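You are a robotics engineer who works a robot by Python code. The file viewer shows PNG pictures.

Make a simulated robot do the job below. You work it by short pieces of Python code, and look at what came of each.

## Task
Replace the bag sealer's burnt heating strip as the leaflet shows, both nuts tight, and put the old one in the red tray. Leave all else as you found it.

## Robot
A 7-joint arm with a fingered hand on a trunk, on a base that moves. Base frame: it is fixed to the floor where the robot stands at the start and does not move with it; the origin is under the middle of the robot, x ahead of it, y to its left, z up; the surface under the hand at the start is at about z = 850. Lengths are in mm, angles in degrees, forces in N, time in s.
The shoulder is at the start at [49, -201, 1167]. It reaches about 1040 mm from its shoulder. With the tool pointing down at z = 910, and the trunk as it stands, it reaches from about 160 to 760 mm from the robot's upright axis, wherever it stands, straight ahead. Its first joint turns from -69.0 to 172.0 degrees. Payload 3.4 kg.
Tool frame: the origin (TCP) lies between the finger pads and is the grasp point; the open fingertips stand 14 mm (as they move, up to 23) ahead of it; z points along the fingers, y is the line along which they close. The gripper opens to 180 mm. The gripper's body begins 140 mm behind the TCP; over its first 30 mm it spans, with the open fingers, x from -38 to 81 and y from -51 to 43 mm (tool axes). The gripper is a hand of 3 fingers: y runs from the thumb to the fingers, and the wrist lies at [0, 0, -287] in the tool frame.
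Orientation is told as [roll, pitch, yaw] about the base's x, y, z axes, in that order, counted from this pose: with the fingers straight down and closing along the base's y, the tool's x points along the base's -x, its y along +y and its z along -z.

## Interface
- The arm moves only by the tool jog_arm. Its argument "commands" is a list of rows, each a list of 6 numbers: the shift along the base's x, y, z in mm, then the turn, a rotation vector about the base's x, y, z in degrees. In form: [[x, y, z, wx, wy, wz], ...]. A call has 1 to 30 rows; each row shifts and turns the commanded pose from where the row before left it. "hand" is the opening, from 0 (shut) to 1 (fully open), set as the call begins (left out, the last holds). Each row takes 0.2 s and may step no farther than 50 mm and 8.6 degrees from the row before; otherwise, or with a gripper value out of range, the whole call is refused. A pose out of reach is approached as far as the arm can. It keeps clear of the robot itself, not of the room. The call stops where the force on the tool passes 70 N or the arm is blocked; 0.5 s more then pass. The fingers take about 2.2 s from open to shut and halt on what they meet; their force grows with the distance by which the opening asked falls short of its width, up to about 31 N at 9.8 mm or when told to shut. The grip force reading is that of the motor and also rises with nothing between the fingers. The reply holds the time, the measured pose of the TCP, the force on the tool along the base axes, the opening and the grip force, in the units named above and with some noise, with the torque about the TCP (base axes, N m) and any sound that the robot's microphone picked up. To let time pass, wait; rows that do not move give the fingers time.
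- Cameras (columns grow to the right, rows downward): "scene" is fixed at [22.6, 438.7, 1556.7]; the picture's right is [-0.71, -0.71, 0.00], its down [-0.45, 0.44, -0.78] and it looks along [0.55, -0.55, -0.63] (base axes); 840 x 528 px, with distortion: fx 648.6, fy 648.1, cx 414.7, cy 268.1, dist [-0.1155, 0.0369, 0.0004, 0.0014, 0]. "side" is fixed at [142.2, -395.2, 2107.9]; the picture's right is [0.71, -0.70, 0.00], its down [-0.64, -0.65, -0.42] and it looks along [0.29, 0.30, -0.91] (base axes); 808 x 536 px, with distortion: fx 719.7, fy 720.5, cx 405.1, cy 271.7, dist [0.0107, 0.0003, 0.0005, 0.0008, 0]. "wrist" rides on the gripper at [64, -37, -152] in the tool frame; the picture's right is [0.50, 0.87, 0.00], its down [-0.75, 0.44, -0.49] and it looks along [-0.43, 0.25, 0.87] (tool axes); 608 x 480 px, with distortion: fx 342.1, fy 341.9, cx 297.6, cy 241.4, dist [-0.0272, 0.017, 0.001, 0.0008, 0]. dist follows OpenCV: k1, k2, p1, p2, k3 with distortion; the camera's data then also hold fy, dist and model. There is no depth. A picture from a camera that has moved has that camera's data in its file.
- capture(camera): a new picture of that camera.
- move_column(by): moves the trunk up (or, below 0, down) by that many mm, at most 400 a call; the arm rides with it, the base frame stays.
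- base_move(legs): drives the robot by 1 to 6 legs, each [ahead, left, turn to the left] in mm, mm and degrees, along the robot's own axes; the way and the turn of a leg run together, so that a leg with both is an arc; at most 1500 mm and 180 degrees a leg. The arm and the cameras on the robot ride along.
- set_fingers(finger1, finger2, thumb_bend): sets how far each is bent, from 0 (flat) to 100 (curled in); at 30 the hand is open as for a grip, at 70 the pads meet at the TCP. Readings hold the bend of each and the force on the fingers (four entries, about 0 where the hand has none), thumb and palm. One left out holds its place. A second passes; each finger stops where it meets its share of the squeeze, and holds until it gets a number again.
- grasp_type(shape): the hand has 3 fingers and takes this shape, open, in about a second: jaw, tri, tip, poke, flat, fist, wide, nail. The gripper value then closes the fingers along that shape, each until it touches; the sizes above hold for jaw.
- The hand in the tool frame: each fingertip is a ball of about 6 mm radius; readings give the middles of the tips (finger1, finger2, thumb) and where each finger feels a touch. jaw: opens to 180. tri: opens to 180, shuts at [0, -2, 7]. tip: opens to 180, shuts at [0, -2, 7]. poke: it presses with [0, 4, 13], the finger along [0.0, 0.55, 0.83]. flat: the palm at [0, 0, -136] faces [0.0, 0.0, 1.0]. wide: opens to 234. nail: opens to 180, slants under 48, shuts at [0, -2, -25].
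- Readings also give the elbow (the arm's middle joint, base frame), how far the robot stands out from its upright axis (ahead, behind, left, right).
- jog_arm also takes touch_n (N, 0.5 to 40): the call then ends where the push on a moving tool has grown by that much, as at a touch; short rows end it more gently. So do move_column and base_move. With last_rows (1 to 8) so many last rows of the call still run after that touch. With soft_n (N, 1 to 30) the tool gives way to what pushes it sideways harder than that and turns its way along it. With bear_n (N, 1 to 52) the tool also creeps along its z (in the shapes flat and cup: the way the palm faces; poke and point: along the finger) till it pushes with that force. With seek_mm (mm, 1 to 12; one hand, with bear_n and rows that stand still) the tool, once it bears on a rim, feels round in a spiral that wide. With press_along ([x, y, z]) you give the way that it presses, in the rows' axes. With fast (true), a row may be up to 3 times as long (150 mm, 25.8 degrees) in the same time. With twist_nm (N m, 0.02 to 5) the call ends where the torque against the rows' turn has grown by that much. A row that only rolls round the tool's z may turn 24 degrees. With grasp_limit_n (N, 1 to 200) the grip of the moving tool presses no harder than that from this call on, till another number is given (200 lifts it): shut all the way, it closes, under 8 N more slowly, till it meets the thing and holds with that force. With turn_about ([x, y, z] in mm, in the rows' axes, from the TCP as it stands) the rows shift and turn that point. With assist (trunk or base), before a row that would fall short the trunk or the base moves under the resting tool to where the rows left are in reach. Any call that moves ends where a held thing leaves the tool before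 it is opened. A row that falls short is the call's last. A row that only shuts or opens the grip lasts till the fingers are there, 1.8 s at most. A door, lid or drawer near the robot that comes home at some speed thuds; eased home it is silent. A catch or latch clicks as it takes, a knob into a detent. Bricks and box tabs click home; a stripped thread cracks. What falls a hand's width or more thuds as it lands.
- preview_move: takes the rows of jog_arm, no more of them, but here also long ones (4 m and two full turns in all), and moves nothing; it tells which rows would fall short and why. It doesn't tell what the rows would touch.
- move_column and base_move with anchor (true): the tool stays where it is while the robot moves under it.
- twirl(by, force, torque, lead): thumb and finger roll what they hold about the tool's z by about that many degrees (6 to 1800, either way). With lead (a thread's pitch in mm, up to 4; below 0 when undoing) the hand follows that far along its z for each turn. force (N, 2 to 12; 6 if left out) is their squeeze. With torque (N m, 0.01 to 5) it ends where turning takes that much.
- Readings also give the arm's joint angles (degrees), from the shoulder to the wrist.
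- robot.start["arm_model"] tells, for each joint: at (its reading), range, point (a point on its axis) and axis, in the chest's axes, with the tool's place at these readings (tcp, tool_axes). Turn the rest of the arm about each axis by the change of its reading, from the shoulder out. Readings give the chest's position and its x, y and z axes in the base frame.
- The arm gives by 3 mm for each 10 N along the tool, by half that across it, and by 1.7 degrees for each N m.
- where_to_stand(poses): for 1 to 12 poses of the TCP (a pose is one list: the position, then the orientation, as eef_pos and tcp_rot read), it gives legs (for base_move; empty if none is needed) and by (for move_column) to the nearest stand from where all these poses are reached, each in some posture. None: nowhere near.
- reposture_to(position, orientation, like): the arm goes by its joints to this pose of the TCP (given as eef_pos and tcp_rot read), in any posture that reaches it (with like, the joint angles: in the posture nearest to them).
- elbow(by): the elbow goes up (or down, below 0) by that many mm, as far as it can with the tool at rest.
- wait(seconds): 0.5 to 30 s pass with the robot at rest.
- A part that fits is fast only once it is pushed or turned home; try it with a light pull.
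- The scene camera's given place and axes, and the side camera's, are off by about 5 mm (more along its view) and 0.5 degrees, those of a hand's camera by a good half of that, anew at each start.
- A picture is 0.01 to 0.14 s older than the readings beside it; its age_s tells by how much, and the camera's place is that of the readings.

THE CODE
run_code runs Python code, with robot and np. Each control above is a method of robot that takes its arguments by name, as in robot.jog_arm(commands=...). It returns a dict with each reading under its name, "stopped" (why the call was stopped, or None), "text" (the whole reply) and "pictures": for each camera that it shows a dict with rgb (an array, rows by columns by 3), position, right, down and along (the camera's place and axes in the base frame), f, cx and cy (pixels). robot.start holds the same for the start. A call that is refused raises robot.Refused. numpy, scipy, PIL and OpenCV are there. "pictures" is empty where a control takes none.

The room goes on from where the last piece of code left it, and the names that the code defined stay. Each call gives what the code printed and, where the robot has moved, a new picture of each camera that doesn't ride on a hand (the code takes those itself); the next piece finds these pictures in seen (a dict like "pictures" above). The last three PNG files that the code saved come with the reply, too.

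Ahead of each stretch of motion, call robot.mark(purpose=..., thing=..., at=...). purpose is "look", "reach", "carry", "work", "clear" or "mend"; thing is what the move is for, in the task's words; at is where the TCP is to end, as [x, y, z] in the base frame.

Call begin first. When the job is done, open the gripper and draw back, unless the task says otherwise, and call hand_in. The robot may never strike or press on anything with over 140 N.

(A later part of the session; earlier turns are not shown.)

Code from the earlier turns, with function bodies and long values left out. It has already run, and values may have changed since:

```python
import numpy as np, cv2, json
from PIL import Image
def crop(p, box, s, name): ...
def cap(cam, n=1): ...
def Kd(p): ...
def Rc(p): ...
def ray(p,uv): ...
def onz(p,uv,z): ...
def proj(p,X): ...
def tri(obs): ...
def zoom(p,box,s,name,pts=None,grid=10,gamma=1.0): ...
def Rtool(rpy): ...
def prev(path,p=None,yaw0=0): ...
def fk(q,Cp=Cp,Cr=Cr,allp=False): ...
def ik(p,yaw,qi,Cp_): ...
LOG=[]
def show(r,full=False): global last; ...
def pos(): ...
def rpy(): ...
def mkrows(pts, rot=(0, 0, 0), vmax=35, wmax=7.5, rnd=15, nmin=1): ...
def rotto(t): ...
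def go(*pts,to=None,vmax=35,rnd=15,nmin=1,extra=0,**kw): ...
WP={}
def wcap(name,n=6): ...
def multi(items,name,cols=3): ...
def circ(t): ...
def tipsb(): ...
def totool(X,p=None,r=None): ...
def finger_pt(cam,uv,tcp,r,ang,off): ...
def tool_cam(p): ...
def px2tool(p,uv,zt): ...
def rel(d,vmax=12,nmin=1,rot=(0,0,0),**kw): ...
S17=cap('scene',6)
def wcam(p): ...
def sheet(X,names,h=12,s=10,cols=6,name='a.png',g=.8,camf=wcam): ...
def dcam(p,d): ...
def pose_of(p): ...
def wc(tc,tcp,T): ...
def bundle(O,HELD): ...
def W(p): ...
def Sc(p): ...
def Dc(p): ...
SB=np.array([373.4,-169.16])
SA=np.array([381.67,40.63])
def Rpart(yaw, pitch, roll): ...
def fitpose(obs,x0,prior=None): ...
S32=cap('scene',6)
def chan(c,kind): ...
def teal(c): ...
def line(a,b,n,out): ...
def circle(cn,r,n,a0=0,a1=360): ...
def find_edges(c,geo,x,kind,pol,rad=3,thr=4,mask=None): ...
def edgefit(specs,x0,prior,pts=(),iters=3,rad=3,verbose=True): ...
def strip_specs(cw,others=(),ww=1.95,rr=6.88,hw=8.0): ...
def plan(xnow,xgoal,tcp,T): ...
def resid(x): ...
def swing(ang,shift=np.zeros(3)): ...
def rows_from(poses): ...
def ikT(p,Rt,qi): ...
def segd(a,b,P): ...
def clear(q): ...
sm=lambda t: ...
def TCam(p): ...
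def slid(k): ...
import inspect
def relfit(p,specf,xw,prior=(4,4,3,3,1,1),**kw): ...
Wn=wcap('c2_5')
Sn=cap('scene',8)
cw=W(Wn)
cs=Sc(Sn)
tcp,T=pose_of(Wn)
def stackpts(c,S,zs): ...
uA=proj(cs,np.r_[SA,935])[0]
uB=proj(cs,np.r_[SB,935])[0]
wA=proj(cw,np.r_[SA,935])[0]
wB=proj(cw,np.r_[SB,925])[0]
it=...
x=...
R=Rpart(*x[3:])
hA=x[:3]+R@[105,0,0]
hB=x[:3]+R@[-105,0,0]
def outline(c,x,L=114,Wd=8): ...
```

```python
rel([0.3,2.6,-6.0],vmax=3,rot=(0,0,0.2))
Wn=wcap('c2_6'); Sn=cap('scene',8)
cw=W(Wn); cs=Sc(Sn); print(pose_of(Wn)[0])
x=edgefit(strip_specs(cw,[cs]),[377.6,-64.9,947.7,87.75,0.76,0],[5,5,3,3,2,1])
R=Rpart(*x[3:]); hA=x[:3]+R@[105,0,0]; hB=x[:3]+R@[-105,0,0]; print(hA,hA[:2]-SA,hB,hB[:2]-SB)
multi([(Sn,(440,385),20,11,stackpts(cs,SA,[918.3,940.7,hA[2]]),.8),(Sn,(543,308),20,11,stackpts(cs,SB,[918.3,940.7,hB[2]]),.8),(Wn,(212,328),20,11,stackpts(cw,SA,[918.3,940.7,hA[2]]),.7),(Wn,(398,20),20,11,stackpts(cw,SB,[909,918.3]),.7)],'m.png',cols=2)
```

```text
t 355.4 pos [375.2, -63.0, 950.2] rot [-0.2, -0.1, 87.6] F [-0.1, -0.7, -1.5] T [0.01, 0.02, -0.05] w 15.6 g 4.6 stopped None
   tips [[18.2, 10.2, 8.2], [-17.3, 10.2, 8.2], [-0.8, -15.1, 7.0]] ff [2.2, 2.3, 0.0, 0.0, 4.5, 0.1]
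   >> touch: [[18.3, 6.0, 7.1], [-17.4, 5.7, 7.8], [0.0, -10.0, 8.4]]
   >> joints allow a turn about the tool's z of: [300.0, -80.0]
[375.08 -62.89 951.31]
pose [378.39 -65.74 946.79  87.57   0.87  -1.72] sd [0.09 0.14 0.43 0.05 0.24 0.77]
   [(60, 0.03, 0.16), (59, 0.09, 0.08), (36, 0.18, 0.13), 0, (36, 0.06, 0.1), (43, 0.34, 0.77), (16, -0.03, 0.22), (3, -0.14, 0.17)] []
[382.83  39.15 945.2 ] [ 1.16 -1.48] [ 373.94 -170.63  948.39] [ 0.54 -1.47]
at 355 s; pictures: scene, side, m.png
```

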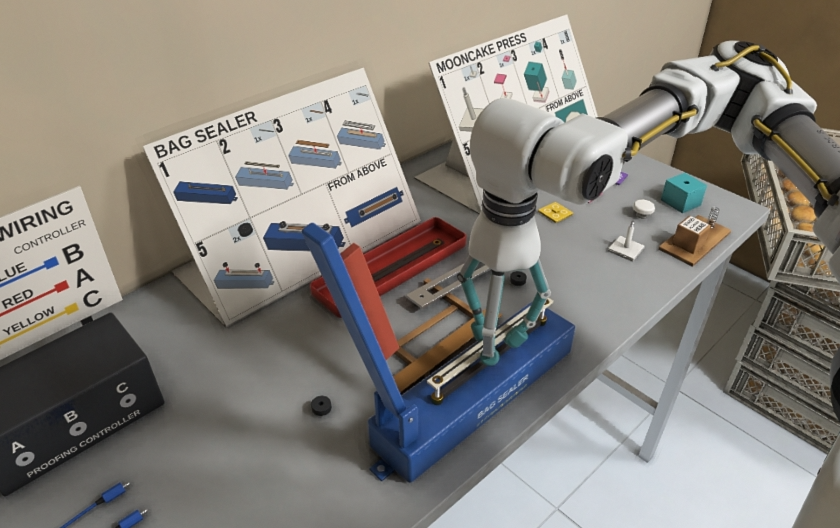

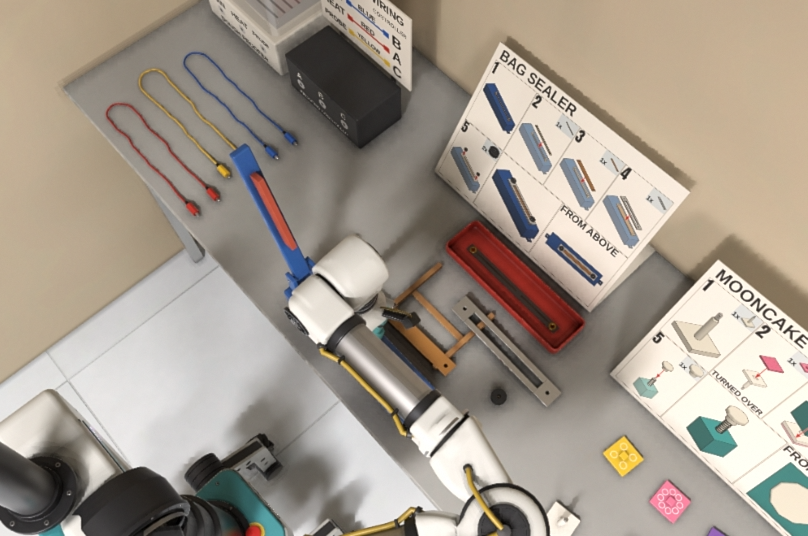

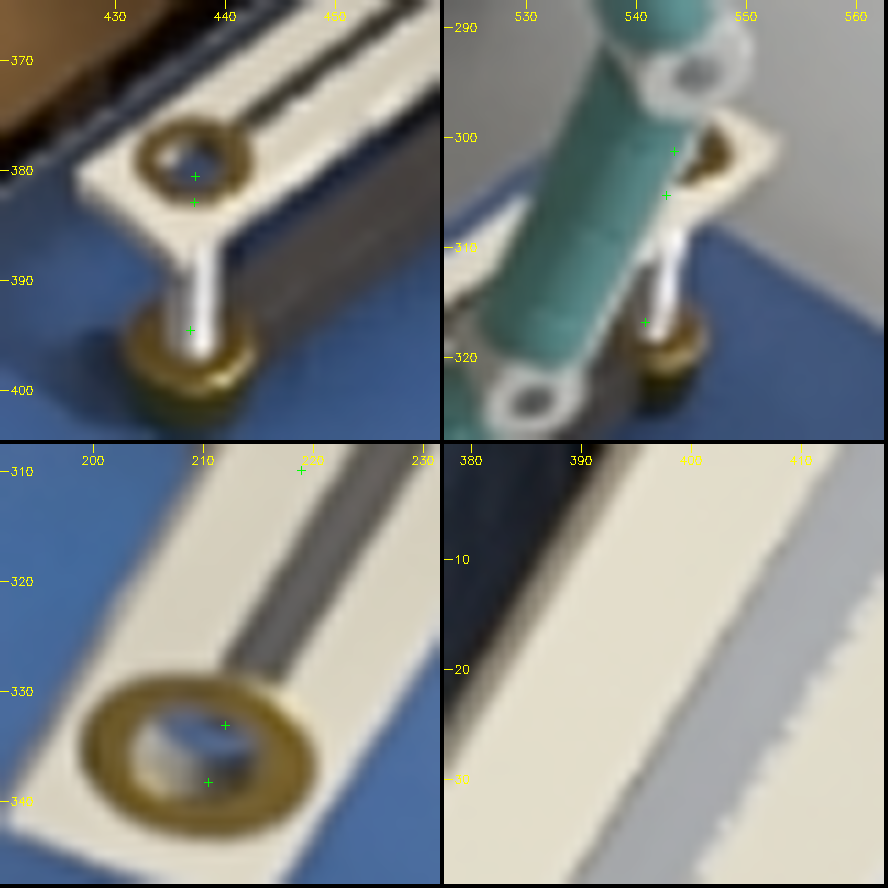

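```python
it=[]
for k in ['c2_5','c2_6','w37','w38']:
    P=WP[k]; c=W(P); u=proj(c,np.r_[SA,938])[0]; print(k,P['tcp'],u)
    ctr=(210,335) if k[0]=='c' else u.astype(int)
    it.append((P,ctr,16,14,stackpts(c,SA,[921.3,940.7]),.7))
multi(it,'m.png',cols=2)
```

```text
c2_5 [373.7 -63.8 956.6] [212.84 323.7 ]
c2_6 [375.2 -63.  950.2] [212.86 330.12]
w37 [372.2 -63.5 927.5] [198.24 358.79]
w38 [373.8 -64.4 956.8] [211.33 323.28]
at 355 s; pictures: m.png
```

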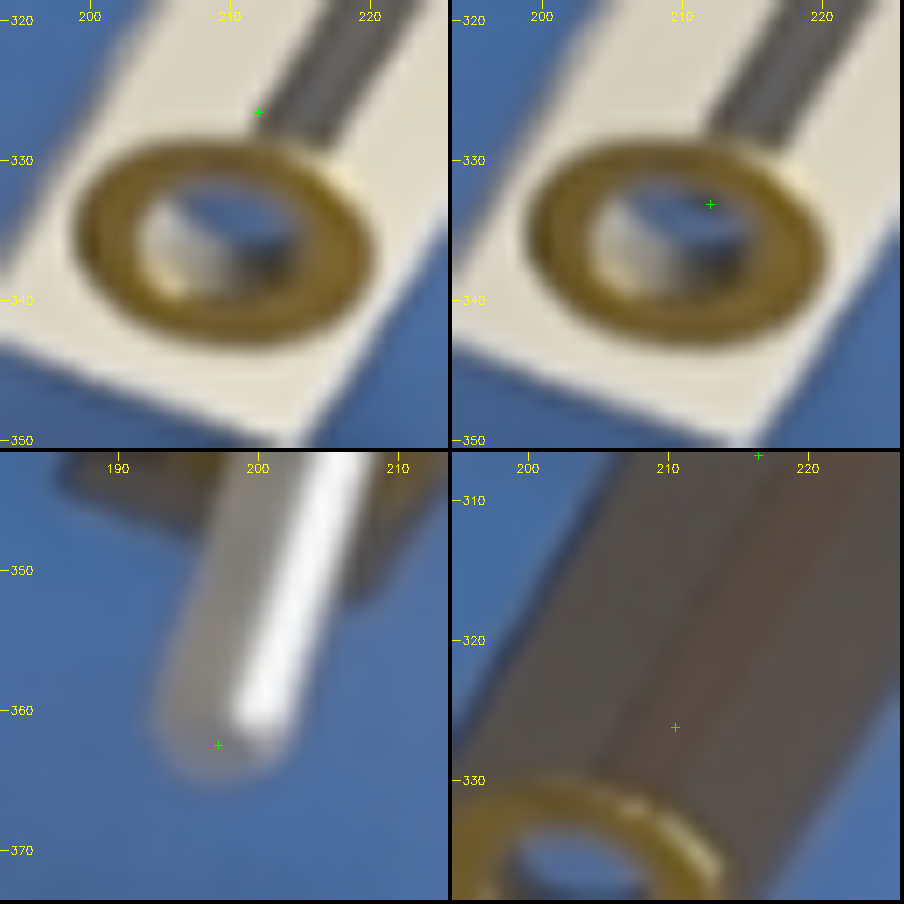

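```python
def look_strip(x0,name):
    global Wn,Sn,cw,cs
    Wn=wcap(name); Sn=cap('scene',8)
    cw=W(Wn); cs=Sc(Sn); print(pose_of(Wn)[0])
    x=edgefit(strip_specs(cw,[cs]),x0,[5,5,3,3,2,1])
    R=Rpart(*x[3:]); hA=x[:3]+R@[105,0,0]; hB=x[:3]+R@[-105,0,0]; print(hA,hA[:2]-SA,hB,hB[:2]-SB)
    multi([(Sn,(440,388),20,11,stackpts(cs,SA,[918.3,940.7]),.8),(Sn,(543,310),20,11,stackpts(cs,SB,[918.3,940.7]),.8),(Wn,(208,338),20,11,stackpts(cw,SA,[918.3,940.7]),.7),(Wn,(398,20),20,11,None,.7)],'m.png',cols=2)
    return x
show(robot.jog_arm(commands=[[-0.8,0.8,-0.5,0,0,0.1],[0,0,-1,0,0,0],[0,0,-1.5,0,0,0],[0,0,-2,0,0,0],[0,0,-2,0,0,0],[0,0,-1.5,0,0,0]]))
x=look_strip([377.6,-64.6,938.5,87.7,0.8,0],'c2_7')
```

```text
t 356.9 pos [373.5, -60.8, 942.9] rot [-0.2, -0.1, 87.6] F [-0.1, -0.1, -0.2] T [-0.01, 0.02, -0.03] w 15.5 g 5.0 stopped None
   tips [[18.2, 10.2, 8.2], [-17.3, 10.2, 8.2], [-0.8, -15.1, 7.0]] ff [2.2, 2.3, 0.0, 0.0, 4.5, 0.0]
   >> touch: [[18.1, 5.4, 7.6], [-16.8, 6.1, 7.7], [-0.1, -9.8, 8.1]]
   >> joints allow a turn about the tool's z of: [260.0, -80.0]
[374.02 -60.78 943.26]
pose [377.39 -64.01 939.05  87.63   0.85  -1.81] sd [0.1  0.14 0.5  0.06 0.27 0.78]
   [(60, 0.05, 0.16), (59, 0.08, 0.06), (36, 0.21, 0.16), 0, (36, 0.07, 0.09), (43, 0.26, 0.78), (16, -0.04, 0.21), (3, -0.5, 0.22)] []
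[381.73  40.89 937.48] [0.06 0.26] [ 373.04 -168.9   940.61] [-0.36  0.26]
at 357 s; pictures: scene, side, m.png
```

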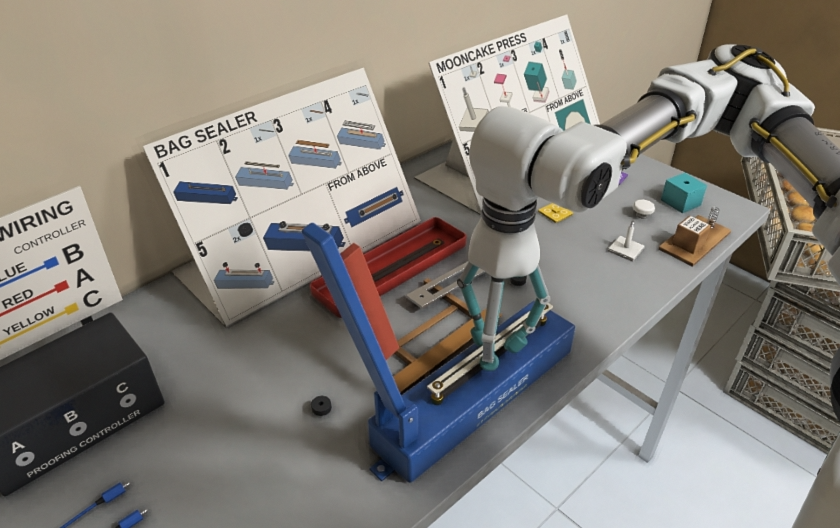

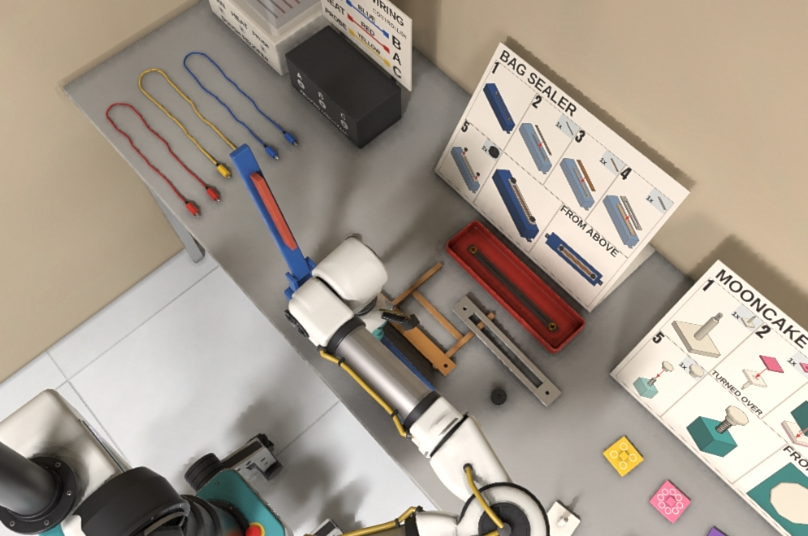

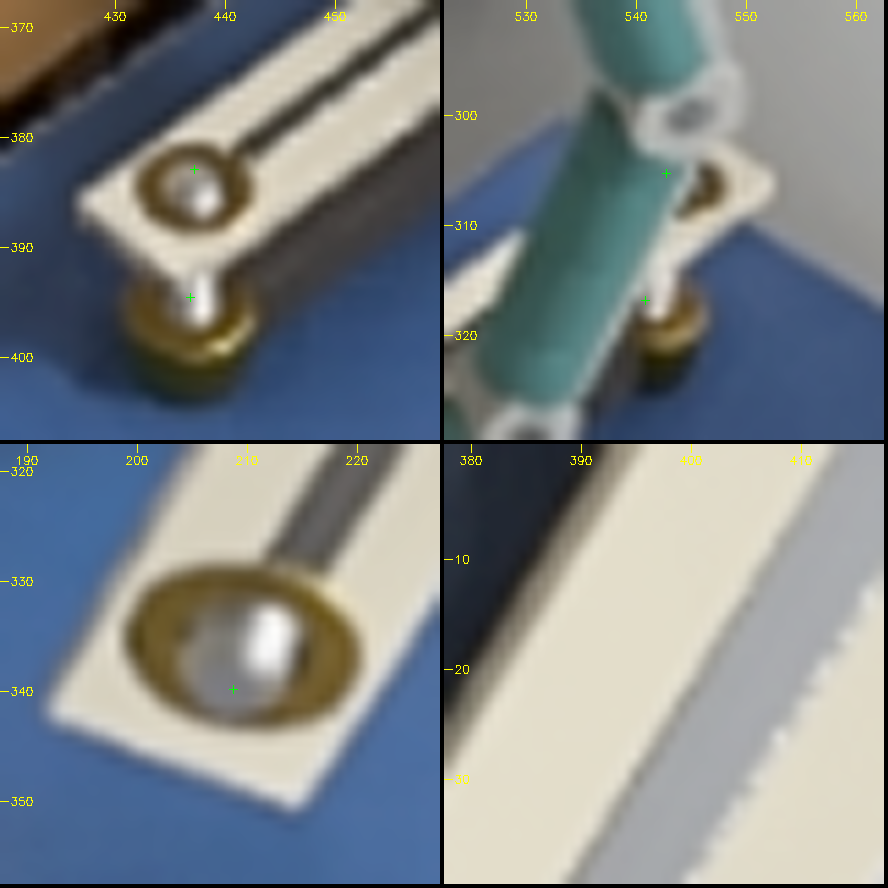

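```python
rel([0.2,-0.3,-15.5],vmax=4,touch_n=4)
x=look_strip([377.5,-64.3,923.5,87.7,0.8,0],'c2_8')
```

```text
t 358.6 pos [374.6, -62.0, 928.2] rot [-0.4, 0.0, 87.7] F [-0.5, 0.7, 0.4] T [0.01, -0.01, -0.03] w 15.5 g 4.7 stopped None
   tips [[16.8, 10.1, 8.5], [-17.3, 10.2, 8.2], [-0.8, -15.1, 7.0]] ff [2.2, 2.3, 0.0, 0.1, 4.4, 0.0]
   >> touch: [[17.1, 4.6, 7.2], [-17.6, 5.6, 7.5], [0.3, -11.7, 8.0]]
   >> joints allow a turn about the tool's z of: [260.0, -80.0]
[374.34 -62.12 928.68]
pose [377.62 -64.53 923.34  87.77   0.36  -1.64] sd [0.14 0.18 0.7  0.07 0.37 0.8 ]
   [(60, 0.03, 0.12), (59, 0.06, 0.07), (33, 0.14, 0.19), 0, (36, -0.01, 0.09), (43, 0.03, 0.66), (16, -0.3, 0.38), (2, -0.72, 0.1)] []
[381.71  40.39 922.67] [ 0.04 -0.24] [ 373.53 -169.45  924.  ] [ 0.13 -0.29]
at 359 s; pictures: scene, side, m.png
```

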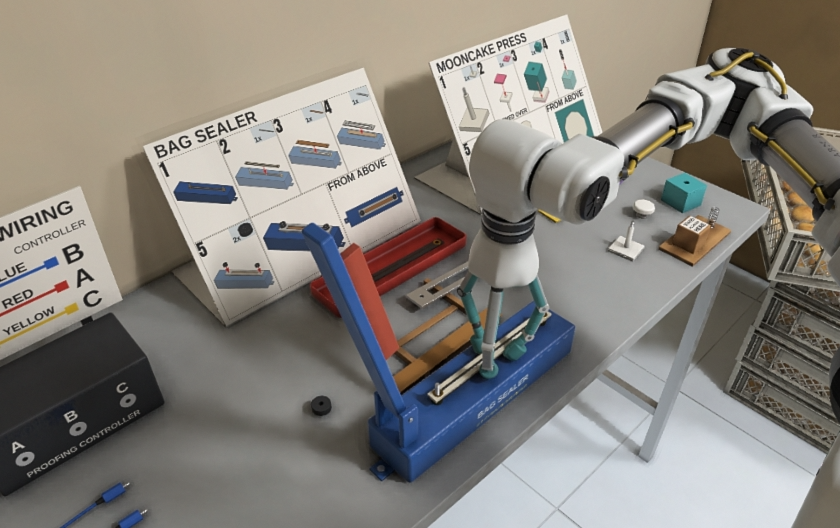

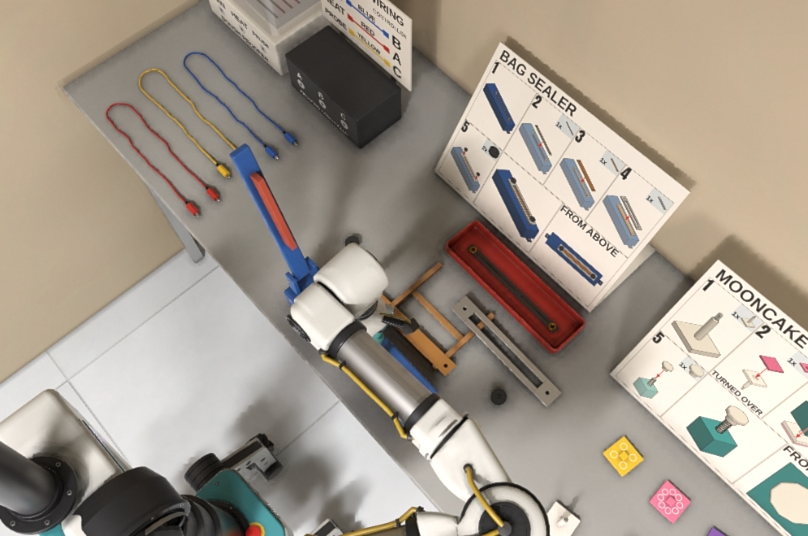

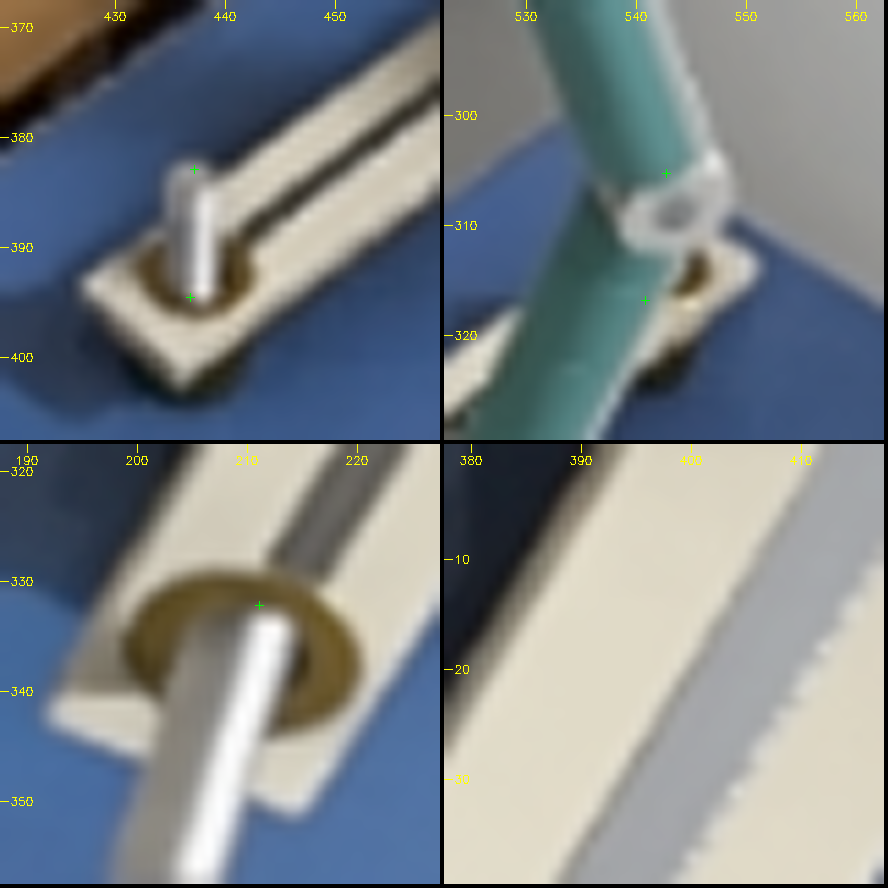

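```python
rel([0,0,-2.0],vmax=2)
robot.mark(purpose='reach',thing='cover',at=[459,-63,869])
show(robot.set_fingers(finger1=62,finger2=62,thumb_bend=57.5))
p=pos()
go(p+[0,0,26],[461,-63,950],[459.5,-63,884],to=[0,0,87.8],vmax=25,rnd=22,extra=1)
Wn=wcap('c2_9'); Sn=cap('scene',8); Dn=cap('side',8)
Image.fromarray(Wn['rgb']).save('w.png')
zoom(Sn,(400,260,580,420),5,'s.png',gamma=.8)
```

```text
t 359.1 pos [375.4, -61.3, 926.6] rot [-0.4, 0.0, 87.7] F [-0.5, 0.4, 0.8] T [0.02, 0.03, 0.03] w 15.5 g 4.4 stopped None
   tips [[16.8, 10.1, 8.5], [-17.3, 10.2, 8.2], [-0.8, -15.1, 7.0]] ff [2.3, 2.4, 0.0, 0.1, 4.4, 0.1]
   >> touch: [[17.2, 5.9, 6.9], [-16.6, 6.3, 8.0], [-0.1, -10.2, 7.2]]
   >> joints allow a turn about the tool's z of: [260.0, -80.0]
t 360.5 pos [374.9, -61.2, 926.2] rot [-0.3, 0.0, 87.6] F [0.5, -0.1, -0.1] T [0.04, 0.01, 0.01] w 29.0 g 0.0 stopped None
   tips [[20.9, 12.0, 7.5], [-20.2, 12.0, 7.9], [0.4, -25.7, 7.3]] ff [0.0, 0.0, 0.0, 0.0, 0.1, 0.0]
   >> mean force: [0.07, 0.2, 0.27]
t 362.8 pos [457.8, -62.8, 882.0] rot [0.2, -0.1, 88.1] F [0.1, 0.6, -1.0] T [-0.02, 0.04, 0.0] w 37.4 g 0.1 stopped None
   tips [[20.9, 12.0, 7.5], [-20.2, 12.0, 7.9], [0.0, -35.1, 7.5]] ff [0.0, 0.0, 0.0, 0.0, 0.1, 0.0]
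   >> joints allow a turn about the tool's z of: [270.0, -70.0]
at 363 s; pictures: scene, side, w.png, s.png
```

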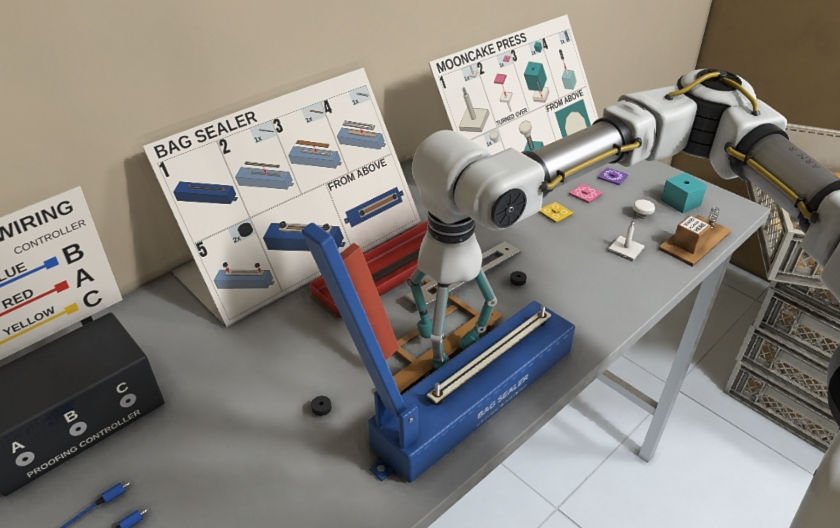

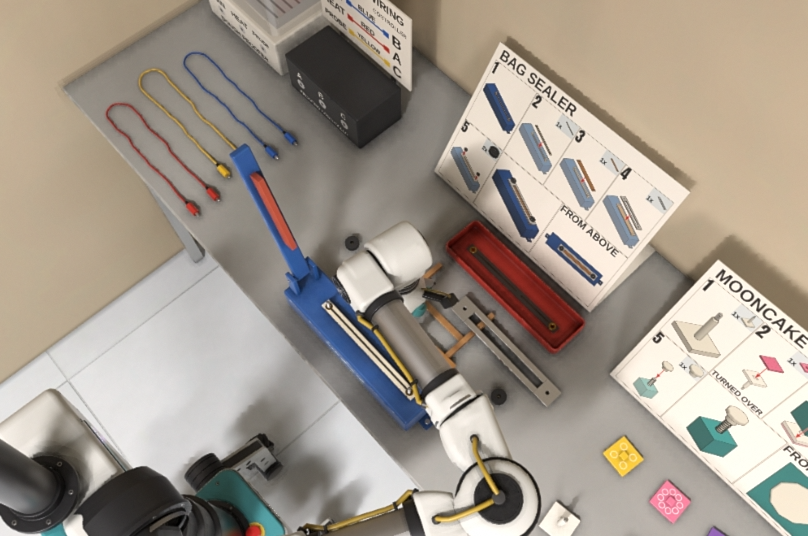

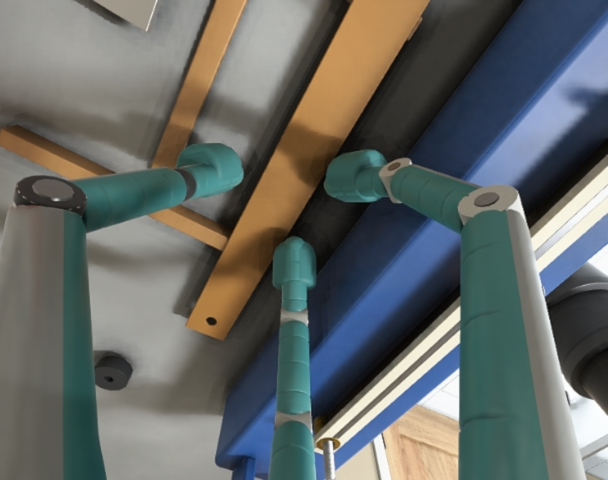

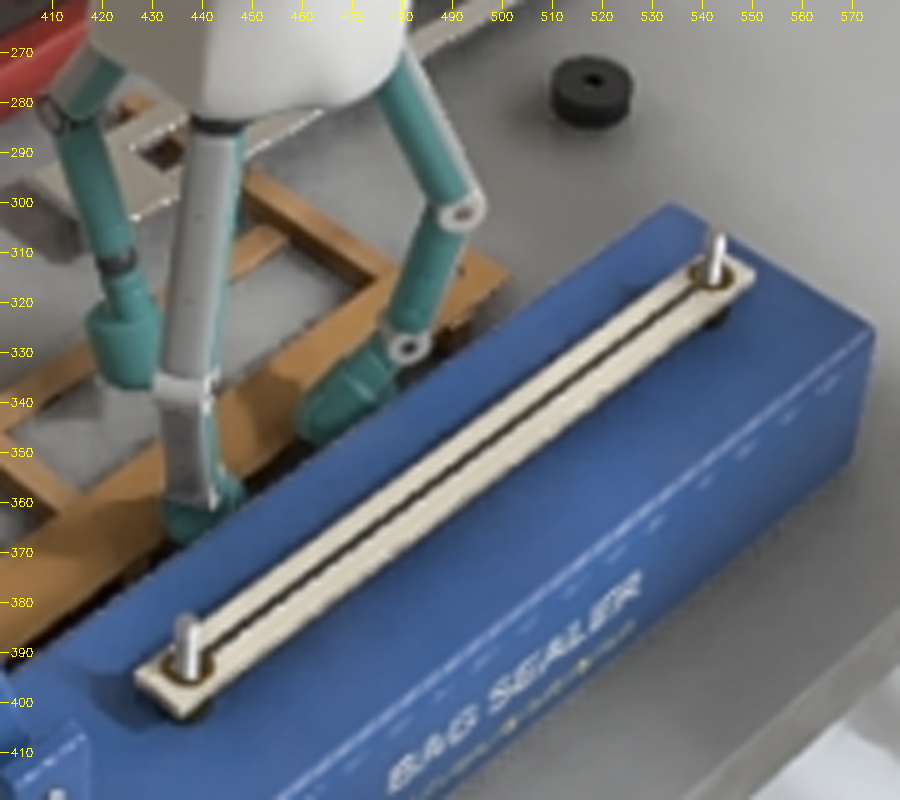

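```python
S_strip=Sn; D_strip=Dn
def cover_specs(cw,others=(),hw=14.0,hl=118.0,hr=3.6):
    sp=[]
    if cw is not None:
        sp=[(cw,line((-112,hw,0),(112,hw,0),70,(0,1,0)),'rb',-1,.5),(cw,line((-112,-hw,0),(112,-hw,0),70,(0,-1,0)),'rb',-1,.5),
        (cw,line((hl,-hw+2,0),(hl,hw-2,0),14,(1,0,0)),'rb',-1,.4),(cw,line((-hl,-hw+2,0),(-hl,hw-2,0),14,(-1,0,0)),'rb',-1,.4),
        (cw,circle((105,0,0),hr,20),'rb',1,.5),(cw,circle((-105,0,0),hr,20),'rb',1,.5)]
    for c in others:
        sp+=[(c,line((-112,-hw,0),(112,-hw,0),60,(0,-1,0)),'rb',-1,.6),(c,line((-112,hw,-.8),(112,hw,-.8),60,(0,1,0)),'rb',-1,.8),
             (c,line((hl,-hw+2,-.8),(hl,hw-2,-.8),10,(1,0,0)),'rb',-1,.5),(c,line((-hl,-hw+2,0),(-hl,hw-2,0),10,(-1,0,0)),'rb',-1,.5),
             (c,circle((105,0,0),hr,10),'rb',1,.6),(c,circle((-105,0,0),hr,10),'rb',1,.6)]
    return sp
xc=[469,-64,862,87.8,0,0]
for k in ['c2_1','c2_2','c2_4','c2_9']:
    x=edgefit(cover_specs(W(WP[k])),xc,[5,5,.3,3,.2,.2],rad=5,iters=4)
xr=relfit(Wn,cover_specs,x)
def mark_part(c,x,L,Wd):
    R=Rpart(*x[3:]); P=[(a*L,b*Wd,0) for a in (1,-1) for b in (1,-1)]+[(105,0,0),(-105,0,0)]+[(a,b*Wd,0) for a in (90,70,-70,-90,30,-30) for b in (1,-1)]
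    return [tuple(u) for u in proj(c,np.array(x[:3])+np.array(P,float)@R.T)]
zoom(Wn,(170,0,450,350),3,'w.png',pts=mark_part(W(Wn),x,118,14),grid=20)
```

```text
pose [465.61 -65.15 862.96  89.28   0.03   0.49] sd [0.09 0.13 0.19 0.07 0.15 0.3 ]
   [(56, -0.04, 0.28), (43, -0.04, 0.23), (6, -0.04, 0.09), (14, 0.02, 0.04), 0, (20, 0.16, 0.1)] []
pose [466.29 -64.54 862.31  89.35   0.1    0.34] sd [0.09 0.14 0.17 0.08 0.14 0.24]
   [(57, -0.02, 0.2), (50, -0.04, 0.29), (5, 0.0, 0.05), (14, 0.03, 0.04), 0, (20, 0.21, 0.15)] []
pose [466.34 -65.   862.81  89.36  -0.     0.52] sd [0.1  0.13 0.2  0.08 0.15 0.32]
   [(56, -0.06, 0.24), (42, -0.08, 0.22), (5, -0.01, 0.03), (14, 0.05, 0.05), 0, (20, 0.17, 0.11)] []
pose [465.66 -64.76 862.12  89.4    0.16   0.06] sd [0.04 0.48 0.24 0.04 0.19 0.2 ]
   [(52, -0.03, 0.12), (62, -0.03, 0.17), (14, -0.03, 0.09), 0, (20, 0.39, 0.26), 0] []
pose [ -0.95  -7.76 -20.01   1.32   0.41   0.16] sd [0.66 0.07 0.4  0.04 0.24 0.6 ]
   [(52, -0.01, 0.11), (62, -0.03, 0.17), (14, -0.05, 0.06), 0, (20, 0.33, 0.28), 0] []
at 363 s; pictures: w.png
```

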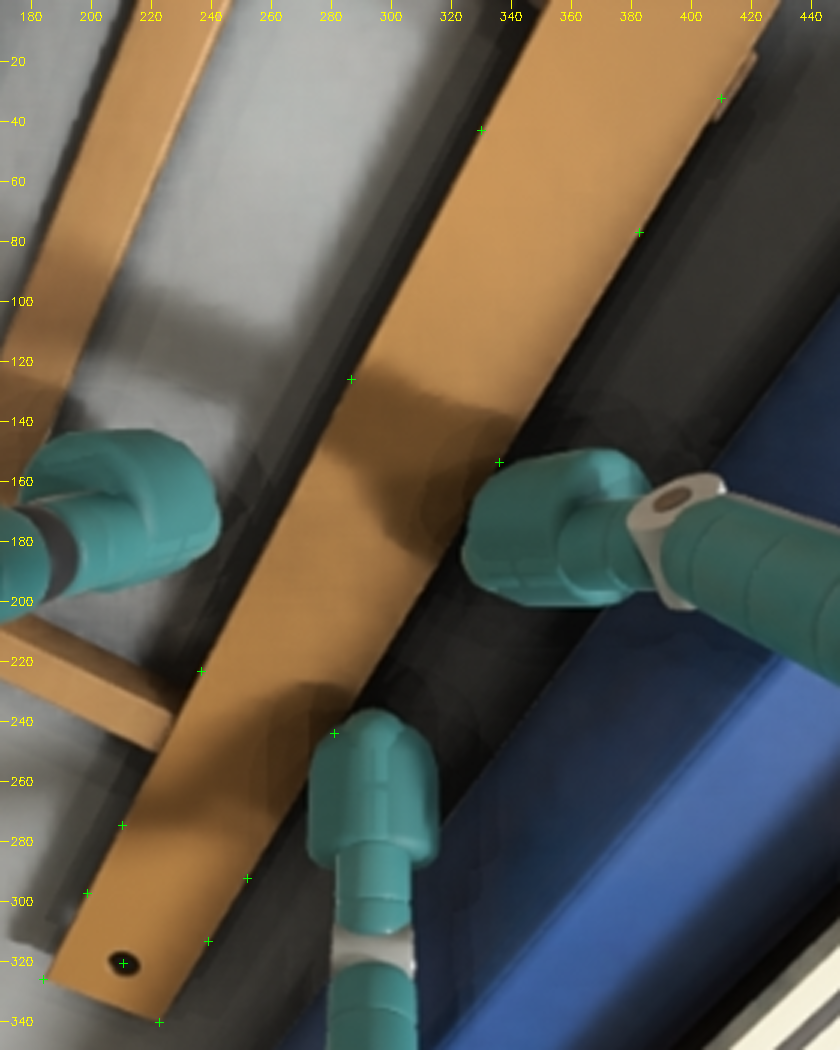

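```python
cw=W(Wn); cs=Sc(Sn); tcp,T=pose_of(Wn)
for a,b in [((481.5,329),(394,166)),((492,302),(487,200))]:
    X,e=tri([(cs,a),(cw,b)]); print(X,e,T.T@(X-tcp))
for uv in [(300,370),(350,315),(420,230),(240,390)]:
    print(uv,onz(cw,uv,909))
for uv in [(420,386),(450,362),(480,340),(510,318),(531,302)]:
    print(uv,onz(cs,uv,909))
zoom(Wn,(200,100,560,460),2.5,'w.png',grid=20,gamma=.7)
```

```text
[ 433.8  -108.56  894.24] [1.48, 1.48] [ 46.13  22.75 -12.06]
[ 426.53 -119.26  945.12] [0.51, 0.51] [ 57.    29.85 -62.93]
(300, 370) [418.94   4.87 909.  ]
(350, 315) [416.2  -40.29 909.  ]
(420, 230) [415.44 -92.61 909.  ]
(240, 390) [440.7   35.05 909.  ]
(420, 386) [412.26  39.74 909.  ]
(450, 362) [413.02 -19.02 909.  ]
(480, 340) [411.17 -79.35 909.  ]
(510, 318) [ 409.07 -144.26  909.  ]
(531, 302) [ 408.23 -193.87  909.  ]
at 363 s; pictures: w.png
```

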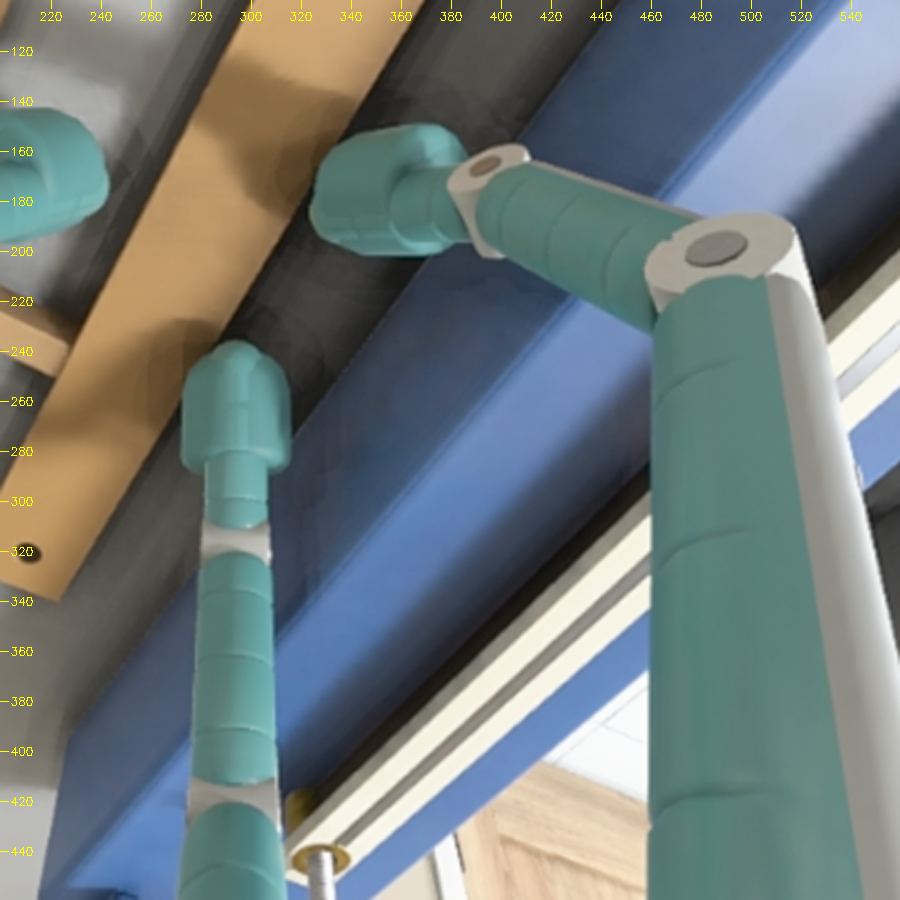

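```python
for uv in [(350,232),(400,166),(310,283),(240,374)]:
    print(uv,onz(cw,uv,850))
for k in ['w26','w27','w28','w29','w30','w31','w32','w33','w34']:
    P=WP[k]; print(k,P['tcp'],P['rpy'],P['tips'].round(0).tolist())
    try: edgefit(cover_specs(TCam(P)),[0,-7,-7,0,0,0],(4,4,4,3,2,2),rad=6,iters=4)
    except Exception as e: print(e)
```

```text
(350, 232) [416.12 -55.3  850.  ]
(400, 166) [ 413.98 -103.06  850.  ]
(310, 283) [418.89 -10.43 850.  ]
(240, 374) [424.34  93.95 850.  ]
w26 [368.5 -65.  951.2] [ 0.2 -0.1 87.8] [[32.0, 19.0, 7.0], [-32.0, 19.0, 7.0], [-0.0, -37.0, 8.0]]
pose [ 0.39 -3.35 -9.12  0.45  1.33  0.56] sd [3.13 3.15 3.74 1.83 2.02 2.06]
   [0, (1, 0.27, 0.0), 0, 0, (10, 0.07, 0.24), 0] []
w27 [372.9 -63.  929.9] [ 0.   0.  87.9] [[27.0, 17.0, 8.0], [-27.0, 17.0, 6.0], [0.0, -32.0, 8.0]]
pose [ 0.79 -6.64 -6.96 -0.16 -0.01 -0.02] sd [0.67 0.06 0.4  0.04 0.21 0.63]
   [(55, -0.0, 0.1), (62, -0.01, 0.13), (12, 0.02, 0.06), 0, (14, -0.08, 0.41), 0] []
w28 [370.6 -63.3 928.1] [ 0.1  0.  87.9] [[7.0, 10.0, 10.0], [-22.0, 13.0, 7.0], [0.0, -25.0, 7.0]]
pose [ 1.4  -7.75 -4.85 -0.14 -0.1   7.8 ] sd [0.58 0.05 0.27 0.04 0.2  0.69]
   [(52, -0.01, 0.1), (57, 0.01, 0.1), (12, 0.06, 0.12), 0, (15, -0.28, 0.58), 0] []
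w29 [371.6 -63.2 930.3] [ 0.   0.1 87.9] [[25.0, 16.0, 8.0], [-26.0, 15.0, 7.0], [0.0, -31.0, 8.0]]
pose [-0.18 -6.37 -6.66 -0.16 -0.    3.15] sd [0.63 0.06 0.35 0.04 0.21 0.69]
   [(53, -0.01, 0.11), (62, -0.01, 0.13), (11, 0.07, 0.1), 0, (14, -0.14, 0.39), 0] []
w30 [372.  -64.4 930.1] [ 0.   0.1 87.9] [[21.0, 13.0, 7.0], [-21.0, 13.0, 8.0], [-0.0, -24.0, 7.0]]
pose [-0.05 -7.1  -6.98 -0.14  0.01 -0.38] sd [0.68 0.07 0.41 0.04 0.21 0.63]
   [(52, 0.0, 0.1), (56, -0.0, 0.13), (12, 0.04, 0.07), 0, (14, -0.05, 0.39), 0] []
w31 [372.2 -64.9 958.7] [-0.1  0.1 87.9] [[20.0, 11.0, 7.0], [-20.0, 13.0, 6.0], [-0.0, -26.0, 8.0]]
pose [ 0.63 -8.7  -7.97  1.28  0.96  2.19] sd [0.63 0.06 0.36 0.04 0.21 0.69]
   [(52, -0.01, 0.13), (56, 0.0, 0.11), (14, -0.09, 0.11), 0, (20, 0.54, 0.52), 0] []
w32 [460.2 -60.1 879.8] [-0.1 -0.1 87. ] [[20.0, 11.0, 7.0], [-19.0, 12.0, 8.0], [-0.0, -26.0, 8.0]]
pose [ 0.37 -8.66 -7.67  1.06  1.06  2.62] sd [0.63 0.06 0.35 0.04 0.21 0.66]
   [(50, -0.01, 0.11), (56, -0.0, 0.11), (14, -0.06, 0.06), 0, (20, 0.27, 0.41), 0] []
w33 [460.  -62.7 868.8] [-0.2 -0.1 87. ] [[20.0, 11.0, 7.0], [-20.0, 10.0, 6.0], [-0.0, -26.0, 8.0]]
pose [ 1.04 -8.54 -6.37  0.91  0.33  1.03] sd [0.67 0.06 0.37 0.04 0.22 0.63]
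   [(50, 0.01, 0.11), (57, -0.01, 0.2), (14, -0.04, 0.05), 0, (20, 0.37, 0.29), 0] []
w34 [460.1 -62.9 868.3] [-0.1 -0.1 87. ] [[27.0, 15.0, 7.0], [-28.0, 15.0, 6.0], [-1.0, -30.0, 7.0]]
pose [ 1.1  -8.59 -5.85  0.9   0.26  0.95] sd [0.67 0.06 0.36 0.04 0.22 0.63]
   [(58, -0.02, 0.19), (62, -0.04, 0.2), (14, -0.05, 0.06), 0, (20, 0.38, 0.33), 0] []
at 363 s; pictures: none, as the robot has not moved
```

```python
show(robot.jog_arm(commands=[[-0.8,-0.5,-1.5,0,0,0.6],[-0.7,-0.4,-3,0,0,0.7],[0,0,-3.5,0,0,0],[0,0,-3,0,0,0],[0,0,-1.7,0,0,0]],touch_n=4))
Wn=wcap('c2_10')
xr=edgefit(cover_specs(TCam(Wn)),[0,-9.3,-7,0,0,0],(4,4,4,3,2,2),rad=6,iters=4)
Image.fromarray(Wn['rgb']).save('w.png')
```

```text
t 364.3 pos [458.1, -63.9, 870.3] rot [0.2, -0.3, 89.3] F [0.0, 0.2, -0.5] T [0.0, -0.03, 0.0] w 37.4 g 0.0 stopped None
   tips [[20.9, 12.0, 7.5], [-20.2, 12.0, 7.9], [0.0, -35.1, 7.5]] ff [0.1, 0.1, 0.0, 0.0, 0.0, 0.0]
   >> joints allow a turn about the tool's z of: [270.0, -70.0]
pose [-0.06 -9.11 -7.83  0.09  0.53  0.31] sd [0.65 0.06 0.38 0.04 0.21 0.62]
   [(53, -0.01, 0.12), (62, -0.02, 0.18), (14, -0.03, 0.06), 0, (20, 0.34, 0.28), 0] []
at 364 s; pictures: scene, side, w.png
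```

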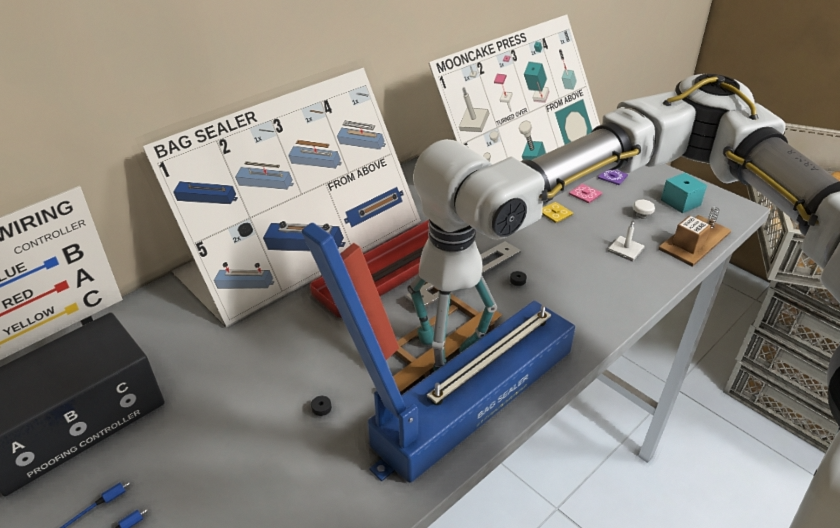

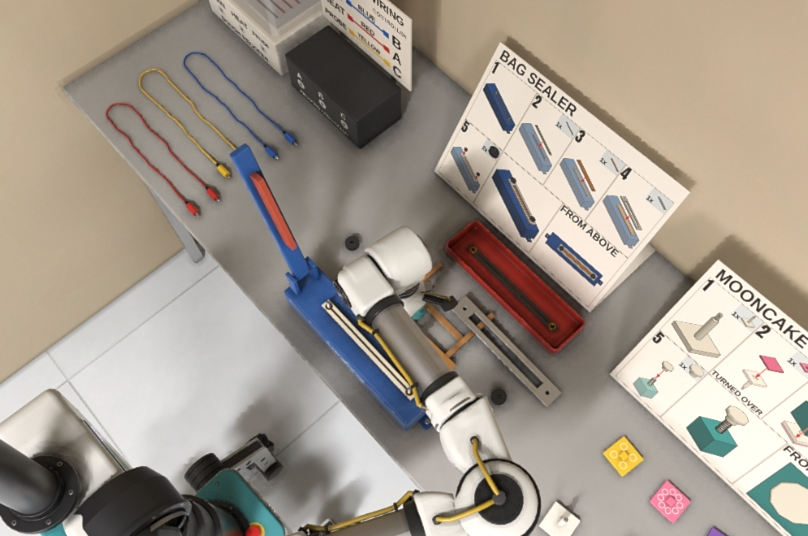

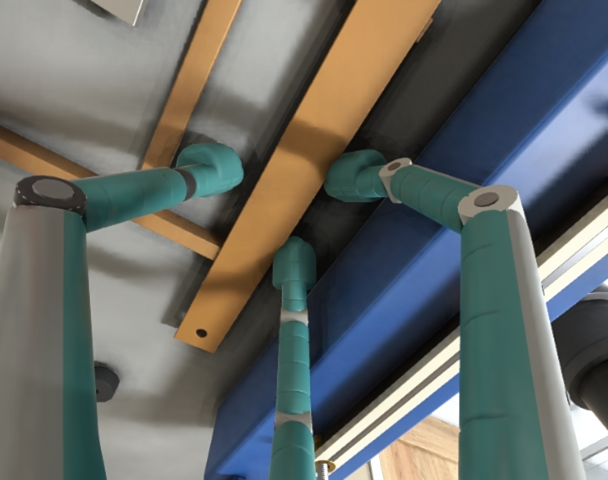

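```python
show(robot.jog_arm(commands=[[0,0,-1.0,0,0,0]]))
show(robot.set_fingers(finger1=62.8,finger2=62.8,thumb_bend=62.3))
show(robot.wait(seconds=0.8))
Wn=wcap('c2_11')
xr=edgefit(cover_specs(TCam(Wn)),[0,-8.5,-7,0,0,0],(4,4,4,3,2,3),rad=6,iters=4)
Image.fromarray(Wn['rgb']).save('w.png')
```

```text
t 364.6 pos [458.1, -63.9, 870.1] rot [0.2, -0.3, 89.3] F [0.1, -1.1, 0.1] T [-0.02, -0.01, -0.02] w 37.4 g 0.0 stopped None
   tips [[20.9, 12.0, 7.5], [-20.2, 12.0, 7.9], [0.0, -35.1, 7.5]] ff [0.0, 0.0, 0.1, 0.1, 0.1, 0.1]
   >> joints allow a turn about the tool's z of: [270.0, -70.0]
t 366.0 pos [458.4, -64.2, 869.9] rot [0.2, -0.3, 89.3] F [-0.7, 0.0, 0.0] T [-0.01, 0.0, 0.0] w 28.3 g 2.3 stopped None
   tips [[21.4, 13.5, 7.2], [-21.8, 14.0, 6.9], [0.1, -23.6, 7.6]] ff [1.4, 1.2, 0.1, 0.0, 2.6, 0.0]
   >> mean force: [-0.24, -0.17, 0.08]
   >> touch: [[21.5, 8.2, 6.9], [-22.8, 8.6, 6.8], [-0.1, -20.4, 7.2]]
t 366.8 pos [458.4, -64.2, 870.0] rot [0.2, -0.3, 89.3] F [-0.2, -0.1, 0.3] T [0.0, 0.06, 0.0] w 28.3 g 2.6 stopped None
   tips [[21.5, 12.0, 7.9], [-21.5, 11.1, 8.1], [-0.1, -26.6, 6.1]] ff [1.4, 1.5, 0.0, 0.0, 2.7, 0.0]
   >> mean force: [0.16, 0.04, 0.2]
   >> touch: [[21.3, 5.8, 7.6], [-20.6, 6.4, 8.0], [0.7, -22.0, 7.6]]
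pose [-0.04 -8.53 -7.37 -0.28  0.57  0.3 ] sd [0.67 0.06 0.4  0.04 0.22 0.64]
   [(52, 0.02, 0.17), (57, -0.01, 0.18), (14, -0.08, 0.07), 0, (20, 0.32, 0.44), 0] []
at 367 s; pictures: scene, side, w.png
```

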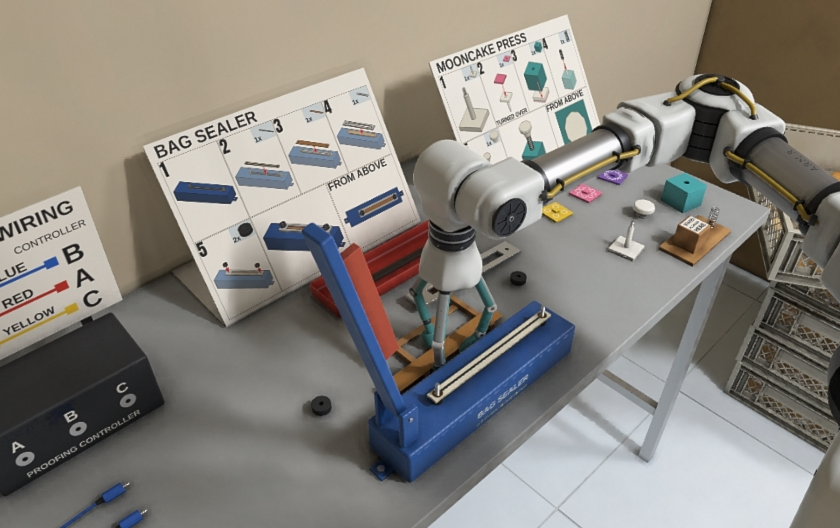

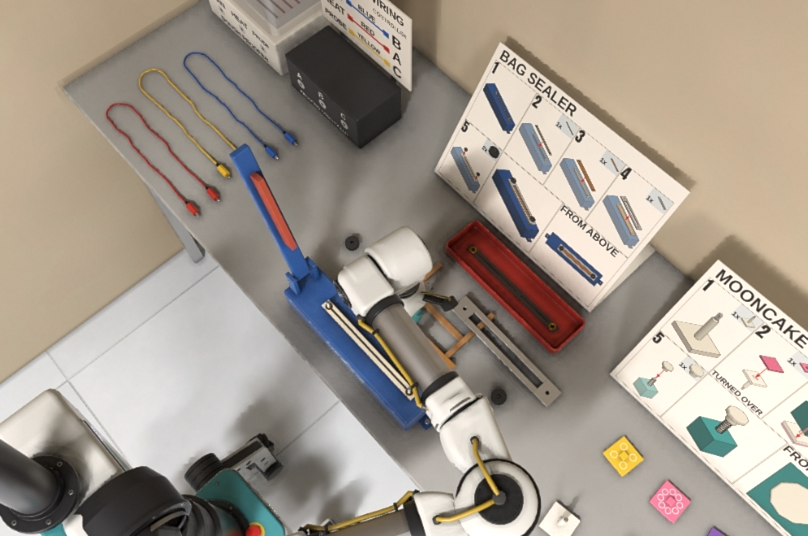

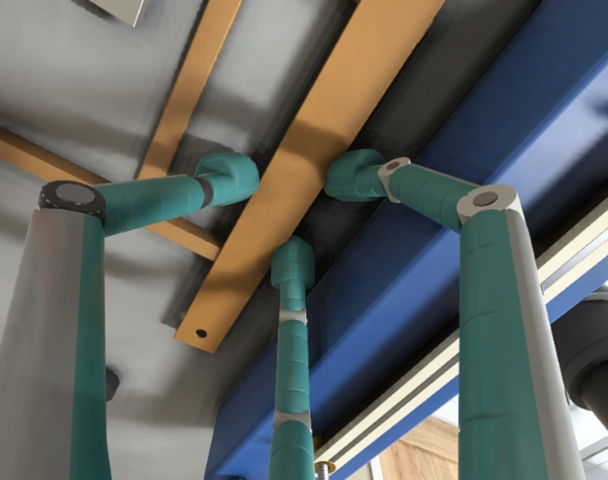

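```python
print([(l['time_s'],l['finger forces']) for l in LOG if abs(l['eef_pos'][2]-958.7)<.05 or abs(l['eef_pos'][2]-879.8)<.05])
robot.mark(purpose='carry',thing='cover',at=[369,-64,930])
rel([1,0,22],vmax=6)
Wn=wcap('c2_12')
xr=edgefit(cover_specs(TCam(Wn)),[0,-8.5,-7.4,0,0.5,0],(4,4,4,3,2,3),rad=6,iters=4)
Image.fromarray(Wn['rgb']).save('w.png')
```

```text
[(297.4, [2.1, 1.7, 0.0, 0.1, 3.7, 0.1]), (299.5, [2.0, 1.7, 0.0, 0.1, 3.9, 0.0])]
t 368.3 pos [457.1, -63.4, 891.3] rot [0.2, -0.3, 89.3] F [-0.6, -1.5, 0.5] T [-0.01, -0.02, -0.01] w 28.3 g 3.0 stopped None
   tips [[21.5, 12.0, 7.9], [-21.5, 11.1, 8.1], [-0.1, -26.6, 6.1]] ff [1.2, 1.5, 0.1, 0.0, 2.9, 0.0]
   >> touch: [[21.1, 6.4, 7.7], [-21.1, 5.8, 8.5], [-0.4, -22.3, 8.0]]
   >> joints allow a turn about the tool's z of: [270.0, -70.0]
pose [-0.3  -8.45 -7.65 -0.31  0.28  0.2 ] sd [0.65 0.06 0.4  0.04 0.21 0.64]
   [(52, -0.02, 0.13), (57, 0.02, 0.12), (14, -0.08, 0.05), 0, (20, 0.3, 0.39), 0] []
at 368 s; pictures: scene, side, w.png
```

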